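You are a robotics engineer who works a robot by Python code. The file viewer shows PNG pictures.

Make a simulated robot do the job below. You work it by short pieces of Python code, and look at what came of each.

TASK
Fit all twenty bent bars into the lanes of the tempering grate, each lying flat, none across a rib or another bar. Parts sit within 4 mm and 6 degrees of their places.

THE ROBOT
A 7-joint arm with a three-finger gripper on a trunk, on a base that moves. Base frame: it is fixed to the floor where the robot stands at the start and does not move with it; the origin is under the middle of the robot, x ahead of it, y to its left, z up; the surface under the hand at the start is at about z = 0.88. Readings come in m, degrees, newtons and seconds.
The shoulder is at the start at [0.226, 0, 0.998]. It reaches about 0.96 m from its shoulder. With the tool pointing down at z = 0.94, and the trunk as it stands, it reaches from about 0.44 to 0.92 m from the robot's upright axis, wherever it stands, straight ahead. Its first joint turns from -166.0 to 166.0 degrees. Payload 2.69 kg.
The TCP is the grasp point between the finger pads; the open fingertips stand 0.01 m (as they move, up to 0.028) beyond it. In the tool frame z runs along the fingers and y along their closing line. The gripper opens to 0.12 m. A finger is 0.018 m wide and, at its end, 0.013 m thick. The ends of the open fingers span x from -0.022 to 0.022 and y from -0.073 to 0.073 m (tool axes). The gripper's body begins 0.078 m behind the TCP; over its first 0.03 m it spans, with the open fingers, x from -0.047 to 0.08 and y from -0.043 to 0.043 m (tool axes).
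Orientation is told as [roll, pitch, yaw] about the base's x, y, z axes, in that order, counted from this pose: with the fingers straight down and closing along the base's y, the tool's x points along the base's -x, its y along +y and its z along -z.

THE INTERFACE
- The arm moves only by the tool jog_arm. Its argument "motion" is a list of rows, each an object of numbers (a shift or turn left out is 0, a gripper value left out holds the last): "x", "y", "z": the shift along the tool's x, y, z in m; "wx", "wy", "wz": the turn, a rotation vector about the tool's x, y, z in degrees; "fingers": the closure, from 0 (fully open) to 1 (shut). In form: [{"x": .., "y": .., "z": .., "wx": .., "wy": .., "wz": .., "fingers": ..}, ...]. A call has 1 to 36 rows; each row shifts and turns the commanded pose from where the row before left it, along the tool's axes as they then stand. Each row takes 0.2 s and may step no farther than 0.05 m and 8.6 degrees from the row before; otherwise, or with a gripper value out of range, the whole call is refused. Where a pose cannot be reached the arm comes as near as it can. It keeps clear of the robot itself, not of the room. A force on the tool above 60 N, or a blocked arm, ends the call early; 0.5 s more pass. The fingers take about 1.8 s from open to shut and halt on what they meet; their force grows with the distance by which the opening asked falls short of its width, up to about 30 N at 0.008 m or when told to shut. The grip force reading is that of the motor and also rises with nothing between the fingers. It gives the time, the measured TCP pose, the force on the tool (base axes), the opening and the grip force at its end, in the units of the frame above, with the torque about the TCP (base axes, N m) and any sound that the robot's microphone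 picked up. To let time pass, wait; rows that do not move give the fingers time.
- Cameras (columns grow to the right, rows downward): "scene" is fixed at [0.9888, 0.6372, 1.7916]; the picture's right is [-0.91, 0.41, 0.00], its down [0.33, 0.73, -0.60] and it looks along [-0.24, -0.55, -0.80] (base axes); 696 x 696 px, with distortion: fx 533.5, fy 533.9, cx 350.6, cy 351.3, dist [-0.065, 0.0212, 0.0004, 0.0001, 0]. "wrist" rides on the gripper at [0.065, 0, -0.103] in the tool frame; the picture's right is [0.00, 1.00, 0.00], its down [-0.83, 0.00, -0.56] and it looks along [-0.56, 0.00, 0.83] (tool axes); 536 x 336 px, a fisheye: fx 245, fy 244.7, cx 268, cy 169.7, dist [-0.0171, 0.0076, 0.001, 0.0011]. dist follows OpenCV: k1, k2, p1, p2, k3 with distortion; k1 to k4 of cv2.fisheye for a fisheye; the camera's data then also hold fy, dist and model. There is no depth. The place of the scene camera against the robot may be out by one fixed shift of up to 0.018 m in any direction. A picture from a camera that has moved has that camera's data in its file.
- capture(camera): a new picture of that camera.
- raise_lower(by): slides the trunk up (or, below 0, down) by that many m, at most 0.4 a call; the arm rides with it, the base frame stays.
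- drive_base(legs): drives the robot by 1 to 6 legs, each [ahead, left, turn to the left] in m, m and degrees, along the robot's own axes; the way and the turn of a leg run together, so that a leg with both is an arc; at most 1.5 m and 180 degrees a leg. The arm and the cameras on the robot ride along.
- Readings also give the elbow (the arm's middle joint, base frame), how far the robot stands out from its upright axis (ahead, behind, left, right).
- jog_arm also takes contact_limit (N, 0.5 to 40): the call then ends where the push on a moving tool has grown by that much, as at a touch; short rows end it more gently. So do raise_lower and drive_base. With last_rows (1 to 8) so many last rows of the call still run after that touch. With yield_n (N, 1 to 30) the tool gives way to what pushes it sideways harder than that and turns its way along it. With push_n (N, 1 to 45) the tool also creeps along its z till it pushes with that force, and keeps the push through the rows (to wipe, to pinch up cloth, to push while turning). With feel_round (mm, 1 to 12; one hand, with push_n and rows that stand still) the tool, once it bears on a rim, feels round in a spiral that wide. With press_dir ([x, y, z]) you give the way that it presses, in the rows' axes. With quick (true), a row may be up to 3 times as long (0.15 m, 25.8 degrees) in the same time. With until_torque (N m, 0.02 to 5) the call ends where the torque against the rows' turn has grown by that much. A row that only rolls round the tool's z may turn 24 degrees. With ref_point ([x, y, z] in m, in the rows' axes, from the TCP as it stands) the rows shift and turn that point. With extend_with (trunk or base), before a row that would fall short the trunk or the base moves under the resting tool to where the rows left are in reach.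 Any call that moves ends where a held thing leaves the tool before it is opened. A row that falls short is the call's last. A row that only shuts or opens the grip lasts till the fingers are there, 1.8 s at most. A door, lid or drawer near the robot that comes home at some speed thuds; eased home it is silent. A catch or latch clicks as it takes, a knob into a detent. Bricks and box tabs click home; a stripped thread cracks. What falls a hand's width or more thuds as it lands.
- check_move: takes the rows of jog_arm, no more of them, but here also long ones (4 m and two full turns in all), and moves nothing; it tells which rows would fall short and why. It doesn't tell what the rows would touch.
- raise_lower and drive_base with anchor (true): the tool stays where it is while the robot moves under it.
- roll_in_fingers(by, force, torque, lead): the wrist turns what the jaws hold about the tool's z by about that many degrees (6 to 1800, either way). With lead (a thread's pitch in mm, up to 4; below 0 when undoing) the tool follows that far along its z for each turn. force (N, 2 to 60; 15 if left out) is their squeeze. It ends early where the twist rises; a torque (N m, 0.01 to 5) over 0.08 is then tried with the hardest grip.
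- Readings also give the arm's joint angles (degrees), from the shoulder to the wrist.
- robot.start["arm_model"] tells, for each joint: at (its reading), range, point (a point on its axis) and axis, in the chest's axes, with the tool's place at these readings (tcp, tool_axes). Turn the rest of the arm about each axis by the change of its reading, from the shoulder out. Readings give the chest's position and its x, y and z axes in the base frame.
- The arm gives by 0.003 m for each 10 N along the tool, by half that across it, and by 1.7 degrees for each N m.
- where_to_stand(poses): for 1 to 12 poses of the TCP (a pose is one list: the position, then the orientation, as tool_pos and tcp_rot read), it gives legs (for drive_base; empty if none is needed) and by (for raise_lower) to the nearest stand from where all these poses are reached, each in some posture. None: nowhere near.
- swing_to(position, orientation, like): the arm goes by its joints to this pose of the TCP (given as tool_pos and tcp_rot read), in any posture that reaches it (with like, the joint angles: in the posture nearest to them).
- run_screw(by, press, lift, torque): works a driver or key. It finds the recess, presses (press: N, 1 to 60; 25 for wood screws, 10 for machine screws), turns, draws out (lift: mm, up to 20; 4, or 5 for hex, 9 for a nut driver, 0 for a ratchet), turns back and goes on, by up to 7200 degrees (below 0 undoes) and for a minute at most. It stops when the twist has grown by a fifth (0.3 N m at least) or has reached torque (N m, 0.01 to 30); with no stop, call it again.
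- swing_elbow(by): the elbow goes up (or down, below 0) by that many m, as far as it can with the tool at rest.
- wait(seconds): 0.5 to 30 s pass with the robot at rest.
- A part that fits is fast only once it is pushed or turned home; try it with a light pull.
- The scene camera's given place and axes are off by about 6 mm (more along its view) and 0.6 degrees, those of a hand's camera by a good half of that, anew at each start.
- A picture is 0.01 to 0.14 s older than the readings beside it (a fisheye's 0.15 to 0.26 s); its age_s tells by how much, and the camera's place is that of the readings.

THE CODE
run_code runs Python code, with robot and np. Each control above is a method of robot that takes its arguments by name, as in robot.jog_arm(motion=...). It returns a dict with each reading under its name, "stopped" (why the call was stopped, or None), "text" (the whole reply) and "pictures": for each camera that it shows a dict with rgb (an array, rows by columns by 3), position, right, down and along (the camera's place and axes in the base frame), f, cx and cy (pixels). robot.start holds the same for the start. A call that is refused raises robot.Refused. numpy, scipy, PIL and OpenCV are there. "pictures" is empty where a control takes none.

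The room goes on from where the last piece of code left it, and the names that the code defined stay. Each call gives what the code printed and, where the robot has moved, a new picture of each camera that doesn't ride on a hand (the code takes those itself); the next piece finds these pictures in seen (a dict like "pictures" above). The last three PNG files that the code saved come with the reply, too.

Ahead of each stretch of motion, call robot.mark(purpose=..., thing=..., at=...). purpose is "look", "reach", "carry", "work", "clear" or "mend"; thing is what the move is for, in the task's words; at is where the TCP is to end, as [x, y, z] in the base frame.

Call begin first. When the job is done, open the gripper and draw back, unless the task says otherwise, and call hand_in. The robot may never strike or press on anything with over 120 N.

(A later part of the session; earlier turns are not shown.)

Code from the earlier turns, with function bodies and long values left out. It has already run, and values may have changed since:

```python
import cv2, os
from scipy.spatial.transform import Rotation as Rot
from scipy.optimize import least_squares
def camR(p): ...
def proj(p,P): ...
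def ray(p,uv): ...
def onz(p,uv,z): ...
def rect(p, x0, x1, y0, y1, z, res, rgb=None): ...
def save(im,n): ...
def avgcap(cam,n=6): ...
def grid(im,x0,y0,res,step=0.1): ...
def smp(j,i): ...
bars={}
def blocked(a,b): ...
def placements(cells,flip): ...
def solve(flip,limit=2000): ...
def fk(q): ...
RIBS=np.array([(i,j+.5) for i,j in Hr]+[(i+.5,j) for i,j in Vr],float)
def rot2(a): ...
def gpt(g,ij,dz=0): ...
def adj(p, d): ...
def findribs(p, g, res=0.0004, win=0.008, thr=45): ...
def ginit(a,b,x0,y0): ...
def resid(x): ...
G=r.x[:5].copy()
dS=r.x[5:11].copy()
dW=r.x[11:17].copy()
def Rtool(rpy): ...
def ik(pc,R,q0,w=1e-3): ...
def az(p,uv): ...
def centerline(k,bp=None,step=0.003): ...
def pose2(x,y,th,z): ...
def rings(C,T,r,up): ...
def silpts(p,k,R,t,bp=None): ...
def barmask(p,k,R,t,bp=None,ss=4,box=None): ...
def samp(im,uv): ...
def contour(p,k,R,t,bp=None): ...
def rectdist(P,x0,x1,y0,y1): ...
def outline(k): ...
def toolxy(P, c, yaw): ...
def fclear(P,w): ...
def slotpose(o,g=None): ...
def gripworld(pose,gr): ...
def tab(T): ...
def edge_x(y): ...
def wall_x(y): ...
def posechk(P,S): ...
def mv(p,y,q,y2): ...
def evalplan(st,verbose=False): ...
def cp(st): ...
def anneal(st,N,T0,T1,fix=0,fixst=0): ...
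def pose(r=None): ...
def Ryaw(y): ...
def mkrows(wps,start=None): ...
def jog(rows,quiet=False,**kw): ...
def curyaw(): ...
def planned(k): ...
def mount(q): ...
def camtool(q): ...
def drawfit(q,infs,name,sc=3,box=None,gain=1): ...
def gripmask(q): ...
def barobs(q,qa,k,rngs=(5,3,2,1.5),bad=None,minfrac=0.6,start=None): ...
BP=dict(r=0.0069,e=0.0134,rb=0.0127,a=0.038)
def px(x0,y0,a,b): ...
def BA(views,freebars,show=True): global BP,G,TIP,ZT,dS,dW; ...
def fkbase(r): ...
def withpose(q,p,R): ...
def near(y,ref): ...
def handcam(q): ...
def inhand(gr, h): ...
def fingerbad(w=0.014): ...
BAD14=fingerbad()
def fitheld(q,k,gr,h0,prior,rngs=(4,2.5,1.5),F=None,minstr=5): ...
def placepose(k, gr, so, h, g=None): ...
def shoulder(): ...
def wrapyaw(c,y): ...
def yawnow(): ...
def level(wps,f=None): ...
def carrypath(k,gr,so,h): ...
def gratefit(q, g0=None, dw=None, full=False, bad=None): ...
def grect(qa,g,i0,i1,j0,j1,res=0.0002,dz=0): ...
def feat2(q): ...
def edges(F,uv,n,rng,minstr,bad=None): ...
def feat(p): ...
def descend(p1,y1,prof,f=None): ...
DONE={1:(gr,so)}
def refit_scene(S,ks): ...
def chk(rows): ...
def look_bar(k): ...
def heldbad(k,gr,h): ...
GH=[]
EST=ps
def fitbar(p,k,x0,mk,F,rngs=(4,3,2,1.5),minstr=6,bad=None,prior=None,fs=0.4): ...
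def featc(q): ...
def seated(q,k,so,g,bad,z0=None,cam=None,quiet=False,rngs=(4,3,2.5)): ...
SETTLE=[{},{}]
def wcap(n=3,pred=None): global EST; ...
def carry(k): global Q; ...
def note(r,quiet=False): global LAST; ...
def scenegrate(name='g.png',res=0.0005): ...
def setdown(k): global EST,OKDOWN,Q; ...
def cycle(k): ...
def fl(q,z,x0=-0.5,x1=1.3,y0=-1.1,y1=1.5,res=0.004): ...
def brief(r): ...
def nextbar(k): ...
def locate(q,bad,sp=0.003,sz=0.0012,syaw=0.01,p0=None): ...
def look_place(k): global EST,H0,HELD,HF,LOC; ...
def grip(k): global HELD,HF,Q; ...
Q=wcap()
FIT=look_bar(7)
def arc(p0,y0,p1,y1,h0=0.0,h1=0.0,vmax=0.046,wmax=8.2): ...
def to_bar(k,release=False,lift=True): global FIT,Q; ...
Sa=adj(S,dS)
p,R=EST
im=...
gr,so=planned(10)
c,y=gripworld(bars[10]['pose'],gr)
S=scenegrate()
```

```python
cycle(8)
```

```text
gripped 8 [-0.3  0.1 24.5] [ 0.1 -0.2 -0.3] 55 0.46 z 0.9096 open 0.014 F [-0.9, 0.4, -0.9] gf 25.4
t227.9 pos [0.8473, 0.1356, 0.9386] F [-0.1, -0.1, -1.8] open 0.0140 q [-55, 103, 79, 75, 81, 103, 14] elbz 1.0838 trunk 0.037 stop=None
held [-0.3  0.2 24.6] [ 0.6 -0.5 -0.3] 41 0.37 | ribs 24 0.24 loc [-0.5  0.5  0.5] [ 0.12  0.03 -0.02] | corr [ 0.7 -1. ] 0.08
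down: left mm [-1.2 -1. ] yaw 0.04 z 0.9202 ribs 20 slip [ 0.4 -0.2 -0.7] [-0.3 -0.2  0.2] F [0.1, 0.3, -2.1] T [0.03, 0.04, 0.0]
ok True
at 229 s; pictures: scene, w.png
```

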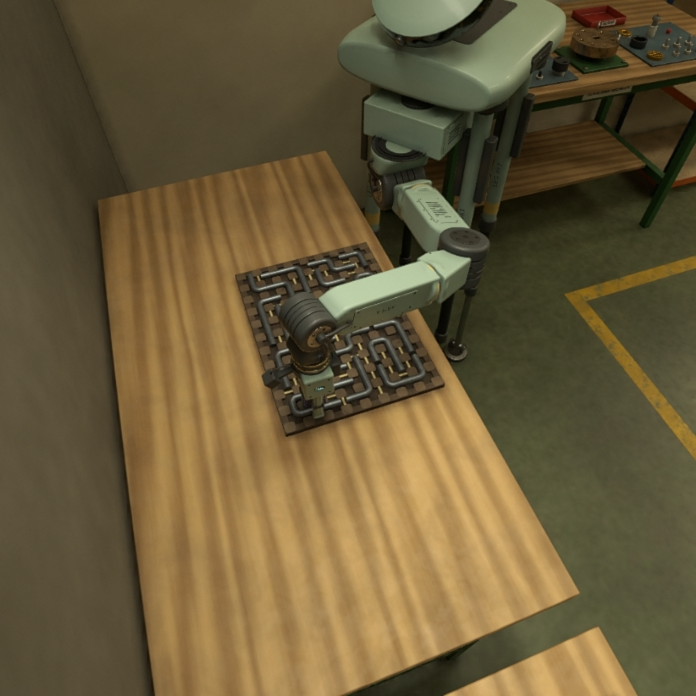

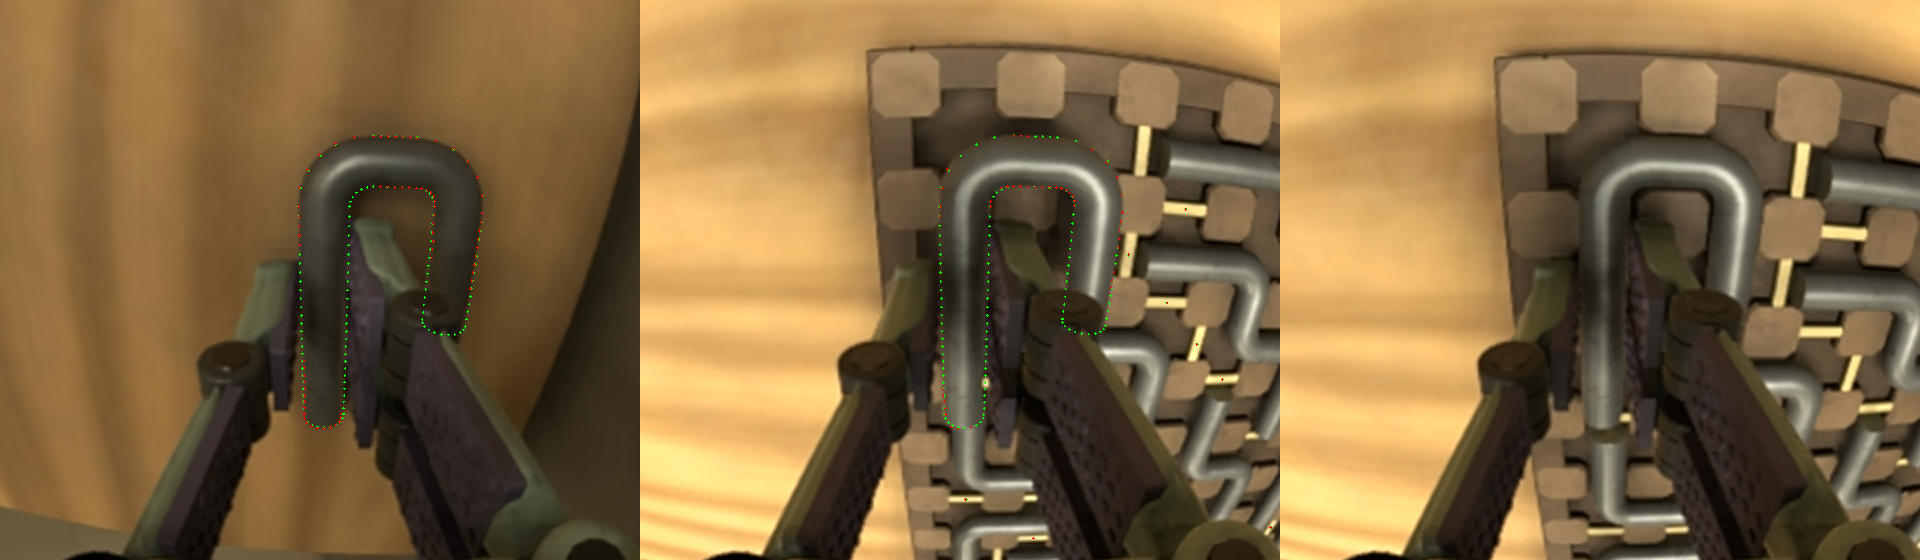

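```python
p0=EST[0];y0=yawnow();up=np.array([0,0,1.]);p1=np.array([0.84,-0.12,1.07])
w=level([(p0+up*0.010,y0),(p0+up*0.028,y0)]+arc(p0+up*0.028,y0,p1,y0,0.07,0))
w=[(a,b,0.0 if i>=3 else None) for i,(a,b,_) in enumerate(w)]
rows=[dict(fingers=0.83)]+mkrows(w,EST)+SETTLE;chk(rows)
robot.mark(purpose='clear',thing='bent bar',at=[float(a) for a in p1])
r=jog(rows)
Q=wcap(5,pred=w[-1]);S=scenegrate(res=0.0004)
save(cv2.resize(Q['rgb'],None,fx=3,fy=3,interpolation=cv2.INTER_CUBIC)*1.15,'w.png');print(len(DONE))
```

```text
t232.9 pos [0.8406, -0.1208, 1.0698] F [0.4, -0.6, -0.8] open 0.1195 q [-52, 120, 67, 98, 55, 105, -20] elbz 1.1887 trunk 0.037 stop=None
20
at 233 s; pictures: scene, g.png, w.png
```

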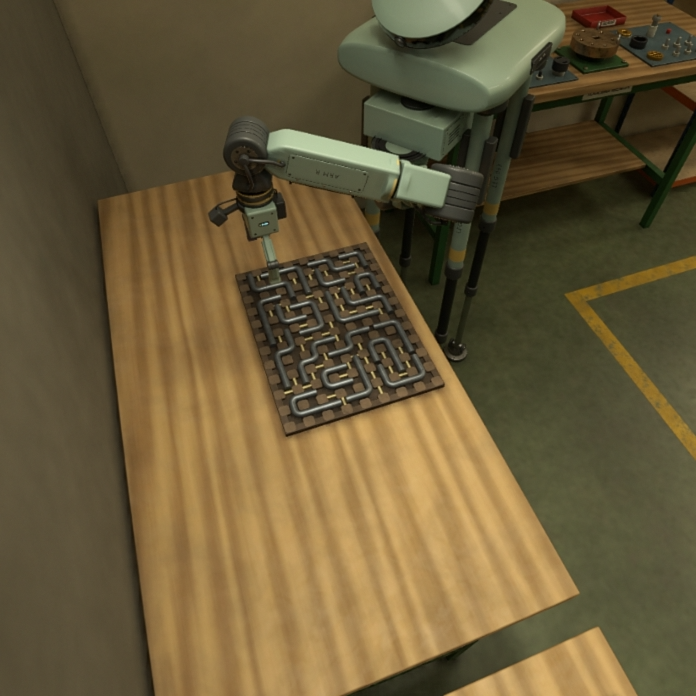

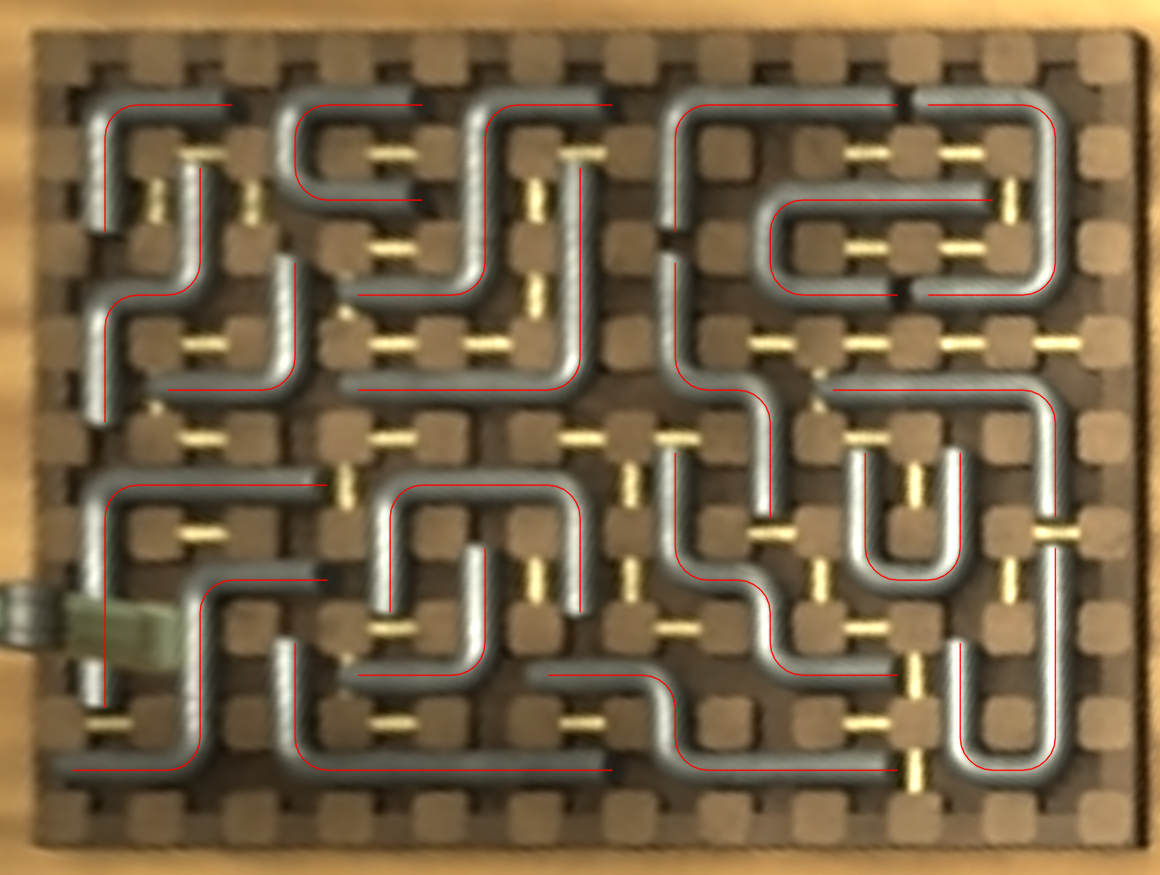

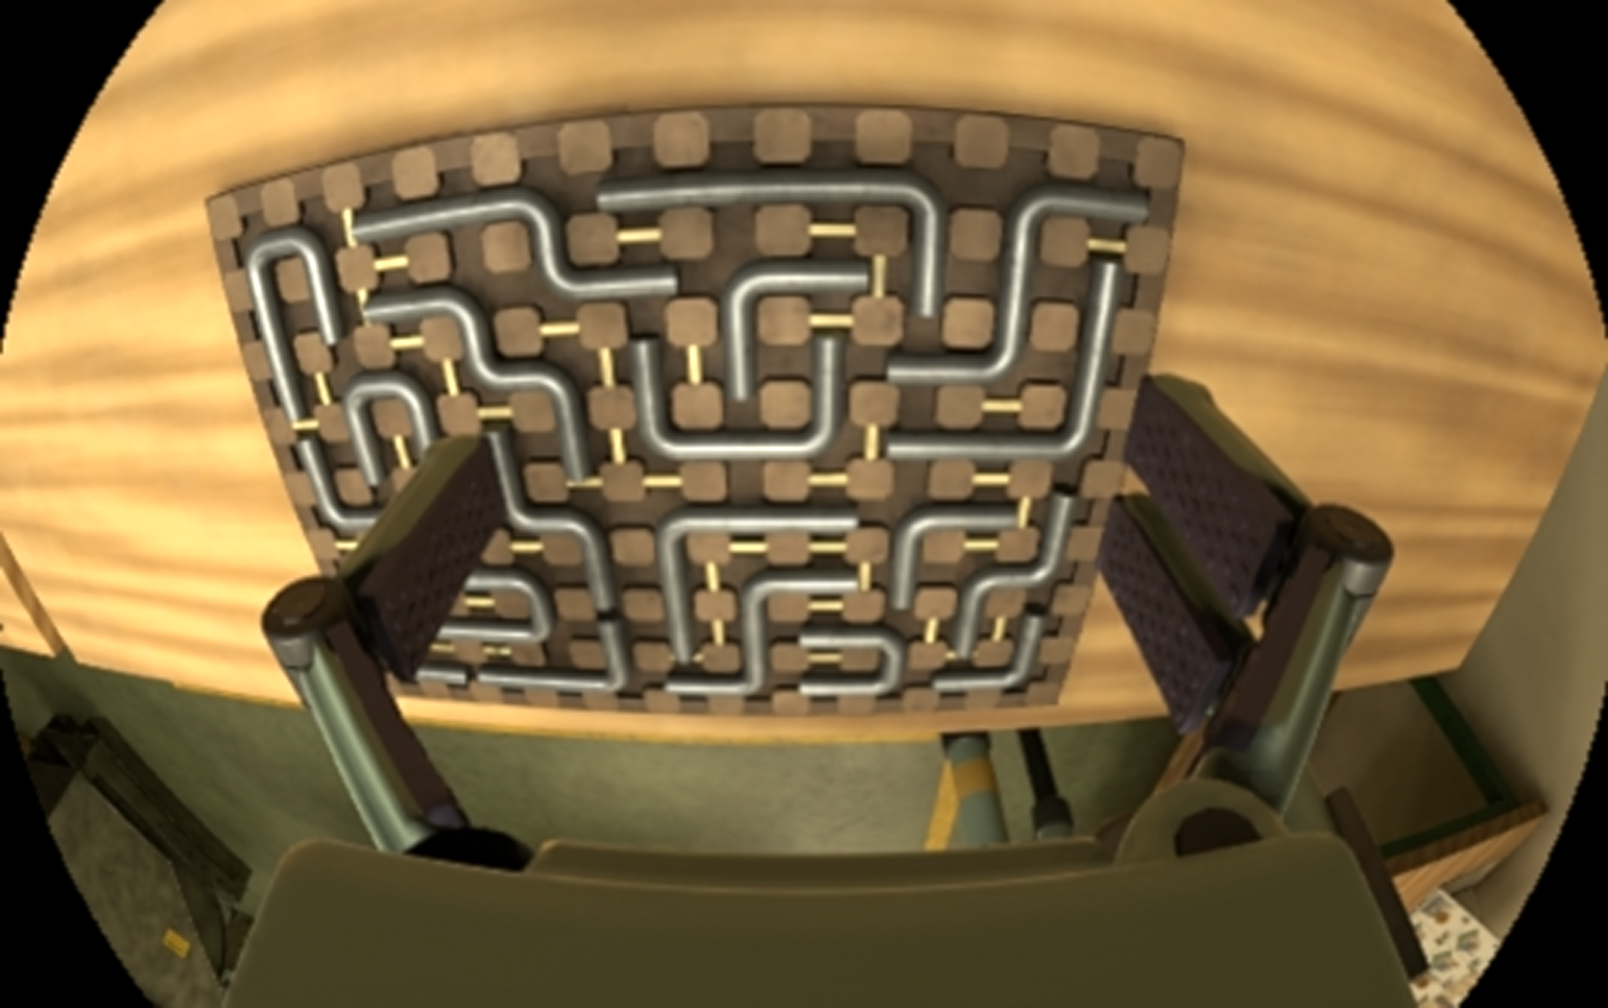

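```python
badO=np.zeros((336,536),np.uint8)
for poly in ([(168,142),(145,143),(112,188),(85,200),(120,285),(180,285),(135,228),(172,172)],[(378,122),(402,124),(440,165),(468,175),(430,285),(365,285),(392,245),(362,185)]): cv2.fillPoly(badO,[np.array(poly,np.int32)],1)
badO[279:]=1;badO=cv2.dilate(badO,np.ones((5,5),np.uint8))
ps,x,ob,s=locate(Q,badO);QF=adj(withpose(Q,*ps),dW);print(len(ob),s,x)
Sa=adj(S,dS);oS2=findribs(Sa,G);print('scene ribs',len(oS2),np.median(proj(Sa,gpt(G,RIBS[[o[0] for o in oS2]]))-[o[1] for o in oS2],0))
extra=[]
for gq in (GH[-2],GH[-4],GH[-6]):
    ps2=locate(gq['q'],BAD14)[0];extra.append(adj(withpose(gq['q'],*ps2),dW))
def multi(k,views):
    so=DONE[k][1];sp=slotpose(so);x0=np.r_[sp,G[2]+0.0015,0,0];com=np.r_[bars[k]['com'],0];x=x0.copy()
    def mk(x):
        R,t=pose2(x[0],x[1],x[2],x[3]);T=Rot.from_rotvec([x[4],x[5],0]).as_matrix();return T@R,t+R@com-T@R@com,BP
    for rng in (2.5,2,1.5):
        ob=[]
        for q,bad in views:
            idx,uv,n=contour(q,k,*mk(x));ok,E=edges(featc(q),uv,n,rng,2.5,bad);ob.append((q,idx[ok],n[ok],E[ok],uv))
        def f(x):
            r=np.concatenate([((proj(q,silpts(q,k,*mk(x))[i])-E)*n).sum(1) for q,i,n,E,_ in ob]);c=0.6
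            return np.r_[np.sign(r)*c*np.sqrt(np.log1p((r/c)**2)),(x-x0)/[.01,.01,.2,.01,.1,.1]*0.6]
        x=least_squares(f,x,x_scale=0.001,max_nfev=20).x
    R,t,_=mk(x);C=centerline(k)[0];zz=(C@R.T+t)[:,2]-G[2]
    d=((x[:2]+rot2(x[2])@com[:2])-(sp[:2]+rot2(sp[2])@com[:2]))@rot2(G[3])
    print('%2d off %5.1f %5.1f mm  turn %4.1f  axis over rib top %4.1f (%4.1f..%4.1f) mm  tilt %3.1f'%(k,*(d*1000),np.degrees(x[2]-sp[2]),(x[3]-G[2])*1000,zz.min()*1000,zz.max()*1000,np.degrees(np.hypot(x[4],x[5]))),[len(o[1]) for o in ob])
    return dict(uv=ob[1][4])
fits=[multi(k,[(Sa,None),(QF,badO)]+([(extra[2],BAD14)] if k in (14,15,16,18) else [])) for k in sorted(DONE)]
im=grect(QF,G,-0.6,8.6,-0.6,11.6,0.0004,0.0015)*1.25;save(im,'g2.png')
```

```text
32 0.21139924856315703 [ 0.0014 -0.     -0.     -0.0011 -0.0001  0.0005]
scene ribs 35 [ 0.0012 -0.0333]
 1 off  -0.1   1.7 mm  turn -1.1  axis over rib top  2.8 ( 2.3.. 3.8) mm  tilt 1.2 [115, 103]
 2 off  -0.5   1.4 mm  turn  0.0  axis over rib top  3.7 ( 2.9.. 4.6) mm  tilt 1.3 [122, 127]
 3 off  -0.8   0.1 mm  turn  0.3  axis over rib top  2.4 ( 1.9.. 3.0) mm  tilt 1.4 [144, 116]
 4 off  -0.1  -1.0 mm  turn  0.7  axis over rib top  1.7 ( 1.1.. 2.3) mm  tilt 0.6 [141, 135]
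 5 off  -0.2  -0.4 mm  turn -0.8  axis over rib top  1.5 (-0.1.. 3.2) mm  tilt 1.7 [140, 135]
 6 off  -0.5  -0.3 mm  turn -1.0  axis over rib top  1.5 (-0.6.. 2.7) mm  tilt 3.2 [94, 85]
 7 off   0.5   0.8 mm  turn  0.1  axis over rib top  1.8 ( 1.2.. 2.5) mm  tilt 0.9 [141, 125]
 8 off   0.2   0.9 mm  turn -0.0  axis over rib top  1.2 ( 1.0.. 1.4) mm  tilt 0.6 [139, 121]
 9 off  -0.1  -0.1 mm  turn -0.8  axis over rib top  2.0 ( 0.1.. 2.7) mm  tilt 1.7 [141, 130]
10 off  -0.3   0.5 mm  turn  0.4  axis over rib top  1.7 ( 1.1.. 2.6) mm  tilt 0.7 [138, 129]
11 off  -0.7   0.0 mm  turn -0.8  axis over rib top  1.5 (-0.0.. 2.9) mm  tilt 1.7 [118, 75]
12 off  -0.2   0.8 mm  turn -2.3  axis over rib top  1.2 (-0.9.. 3.3) mm  tilt 3.4 [91, 90]
13 off   0.8  -0.8 mm  turn -0.7  axis over rib top  2.1 ( 0.6.. 3.2) mm  tilt 4.4 [89, 91]
14 off   0.1  -0.5 mm  turn  0.3  axis over rib top  1.2 ( 0.2.. 1.8) mm  tilt 1.1 [118, 48, 88]
15 off   0.2   0.1 mm  turn  0.4  axis over rib top  1.9 ( 1.8.. 2.1) mm  tilt 0.3 [140, 64, 81]
16 off   0.2  -0.3 mm  turn -0.7  axis over rib top  2.0 ( 1.4.. 2.4) mm  tilt 0.7 [141, 26, 92]
17 off   0.1   0.2 mm  turn  0.2  axis over rib top  1.1 ( 0.4.. 1.8) mm  tilt 2.3 [117, 118]
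18 off  -0.1  -0.2 mm  turn -0.6  axis over rib top  1.3 ( 1.0.. 1.5) mm  tilt 0.5 [108, 76, 61]
19 off  -0.2   0.5 mm  turn -0.6  axis over rib top  2.6 ( 2.0.. 3.4) mm  tilt 1.4 [120, 126]
20 off   0.3  -0.5 mm  turn -0.0  axis over rib top  1.8 ( 1.5.. 2.2) mm  tilt 0.5 [122, 125]
at 233 s; pictures: g2.png
```

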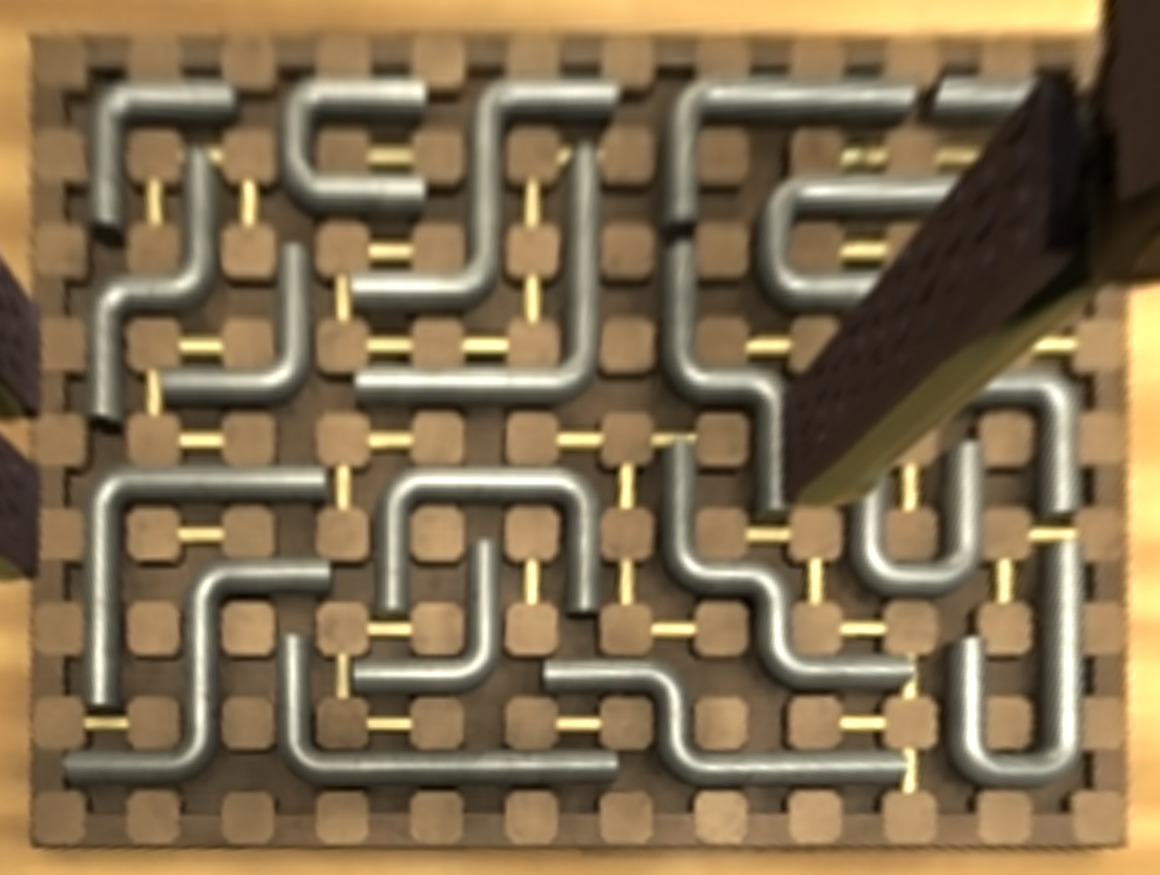

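```python
late=[]
for gq in GH[-18:]:
    late.append(adj(withpose(gq['q'],*locate(gq['q'],BAD14)[0]),dW))
names=[13,13,6,6,2,2,9,9,5,5,4,4,11,11,10,10,8,8]
def views_for(k):
    after=max([i for i,n in enumerate(names) if n==k],default=-1)
    return [(late[i],BAD14) for i in range(after+1,18) if i%2==1 and i!=17]
for k in (2,6,12,13,19,3,1,17): multi(k,[(Sa,None),(QF,badO)]+views_for(k))
print('wrist only')
for k in (2,6,12,13): multi(k,[(QF,badO)]+views_for(k))
ims=[]
for q in (QF,late[7],late[15]):
    ims.append(grect(q,G,4.2,8.5,-0.5,5.2,0.0003,0.0015)*1.4)
save(np.concatenate(ims,1),'z.png')
save(cv2.resize(Q['rgb'][35:175,225:405],None,fx=7,fy=7,interpolation=cv2.INTER_CUBIC)*1.35,'z2.png')
```

```text
2 off  -1.1   1.2 mm  turn  0.3  axis over rib top  2.8 ( 1.8.. 3.8) mm  tilt 1.6 [125, 120, 22, 0, 0, 7, 41]
 6 off  -0.5  -0.3 mm  turn  0.3  axis over rib top  1.9 ( 1.7.. 2.1) mm  tilt 0.3 [95, 87, 0, 36, 80, 10, 67, 68]
12 off   1.4   1.6 mm  turn  0.2  axis over rib top  2.5 ( 2.3.. 2.6) mm  tilt 0.3 [92, 91, 0, 65, 0, 15, 72, 4, 62, 43]
13 off   0.7  -0.4 mm  turn  0.3  axis over rib top  2.2 ( 1.7.. 2.5) mm  tilt 0.8 [89, 91, 5, 57, 52, 0, 30, 6, 69]
19 off  -0.2   0.4 mm  turn -0.5  axis over rib top  2.4 ( 2.0.. 2.7) mm  tilt 0.8 [119, 122, 0, 62, 0, 65, 28, 70, 77, 9]
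 3 off  -0.8  -0.1 mm  turn  0.3  axis over rib top  2.3 ( 1.9.. 2.4) mm  tilt 0.6 [142, 117, 52, 27, 81, 115, 0, 66, 0, 53]
 1 off   0.5   1.3 mm  turn -0.3  axis over rib top  2.3 ( 1.8.. 2.5) mm  tilt 0.9 [110, 103, 0, 30, 0, 12, 82, 46, 50, 32]
17 off   1.0   0.6 mm  turn  0.4  axis over rib top  2.2 ( 1.8.. 2.6) mm  tilt 0.4 [119, 117, 20, 98, 0, 0, 94, 0, 74, 78]
wrist only
 2 off  -1.1   1.2 mm  turn  0.3  axis over rib top  2.7 ( 1.8.. 3.6) mm  tilt 1.4 [119, 21, 0, 0, 8, 42]
 6 off  -0.5  -0.3 mm  turn  0.3  axis over rib top  1.9 ( 1.8.. 2.1) mm  tilt 0.3 [86, 0, 36, 81, 11, 68, 68]
12 off   1.5   1.5 mm  turn  0.2  axis over rib top  2.5 ( 2.3.. 2.6) mm  tilt 0.4 [89, 0, 66, 0, 16, 73, 5, 64, 42]
13 off   0.7  -0.4 mm  turn  0.3  axis over rib top  2.3 ( 1.8.. 2.6) mm  tilt 0.7 [91, 6, 56, 53, 0, 29, 6, 68]
at 233 s; pictures: z2.png
```

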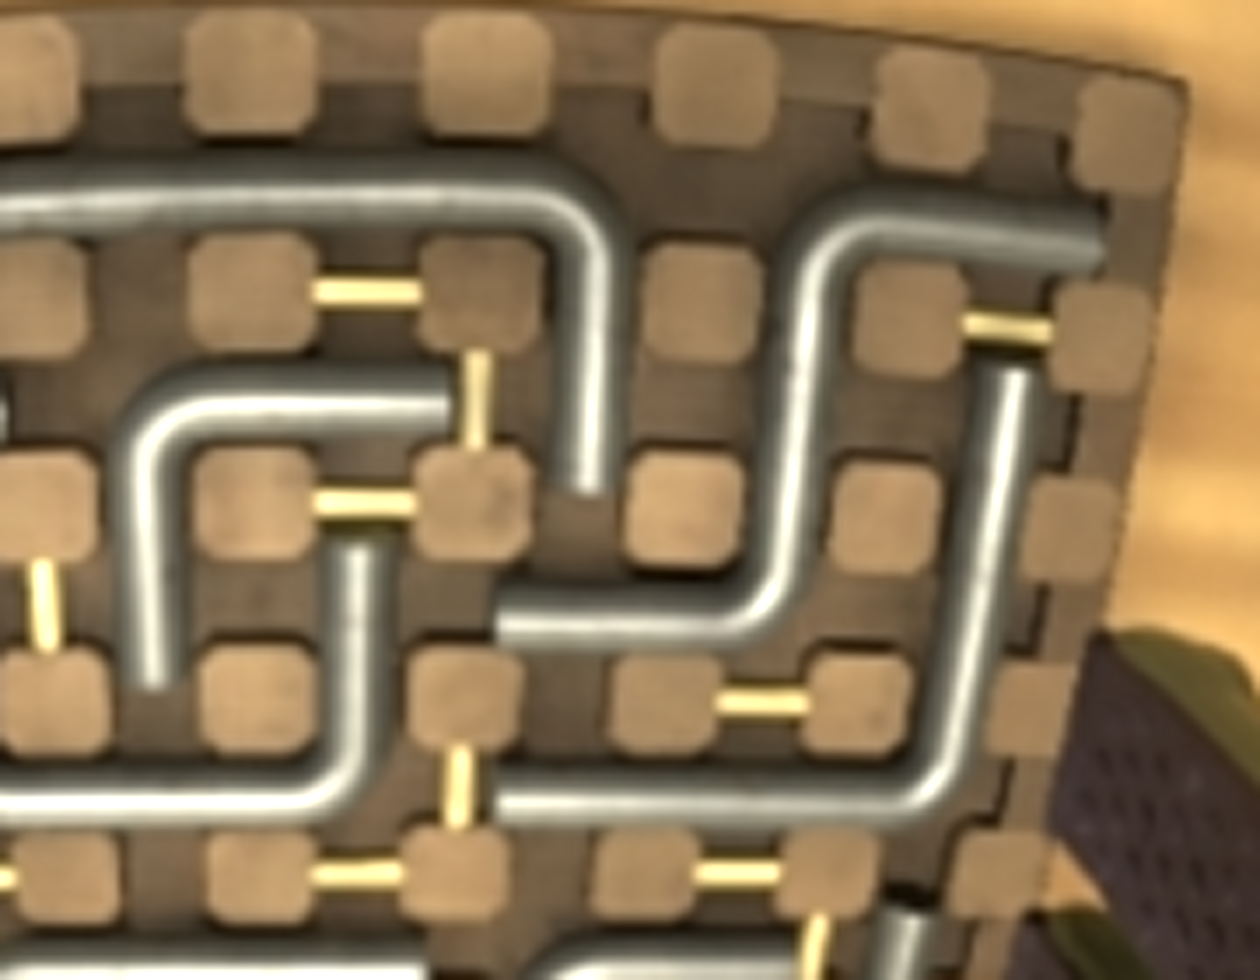

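Request:
hand_in()

```text
Handed in.
```

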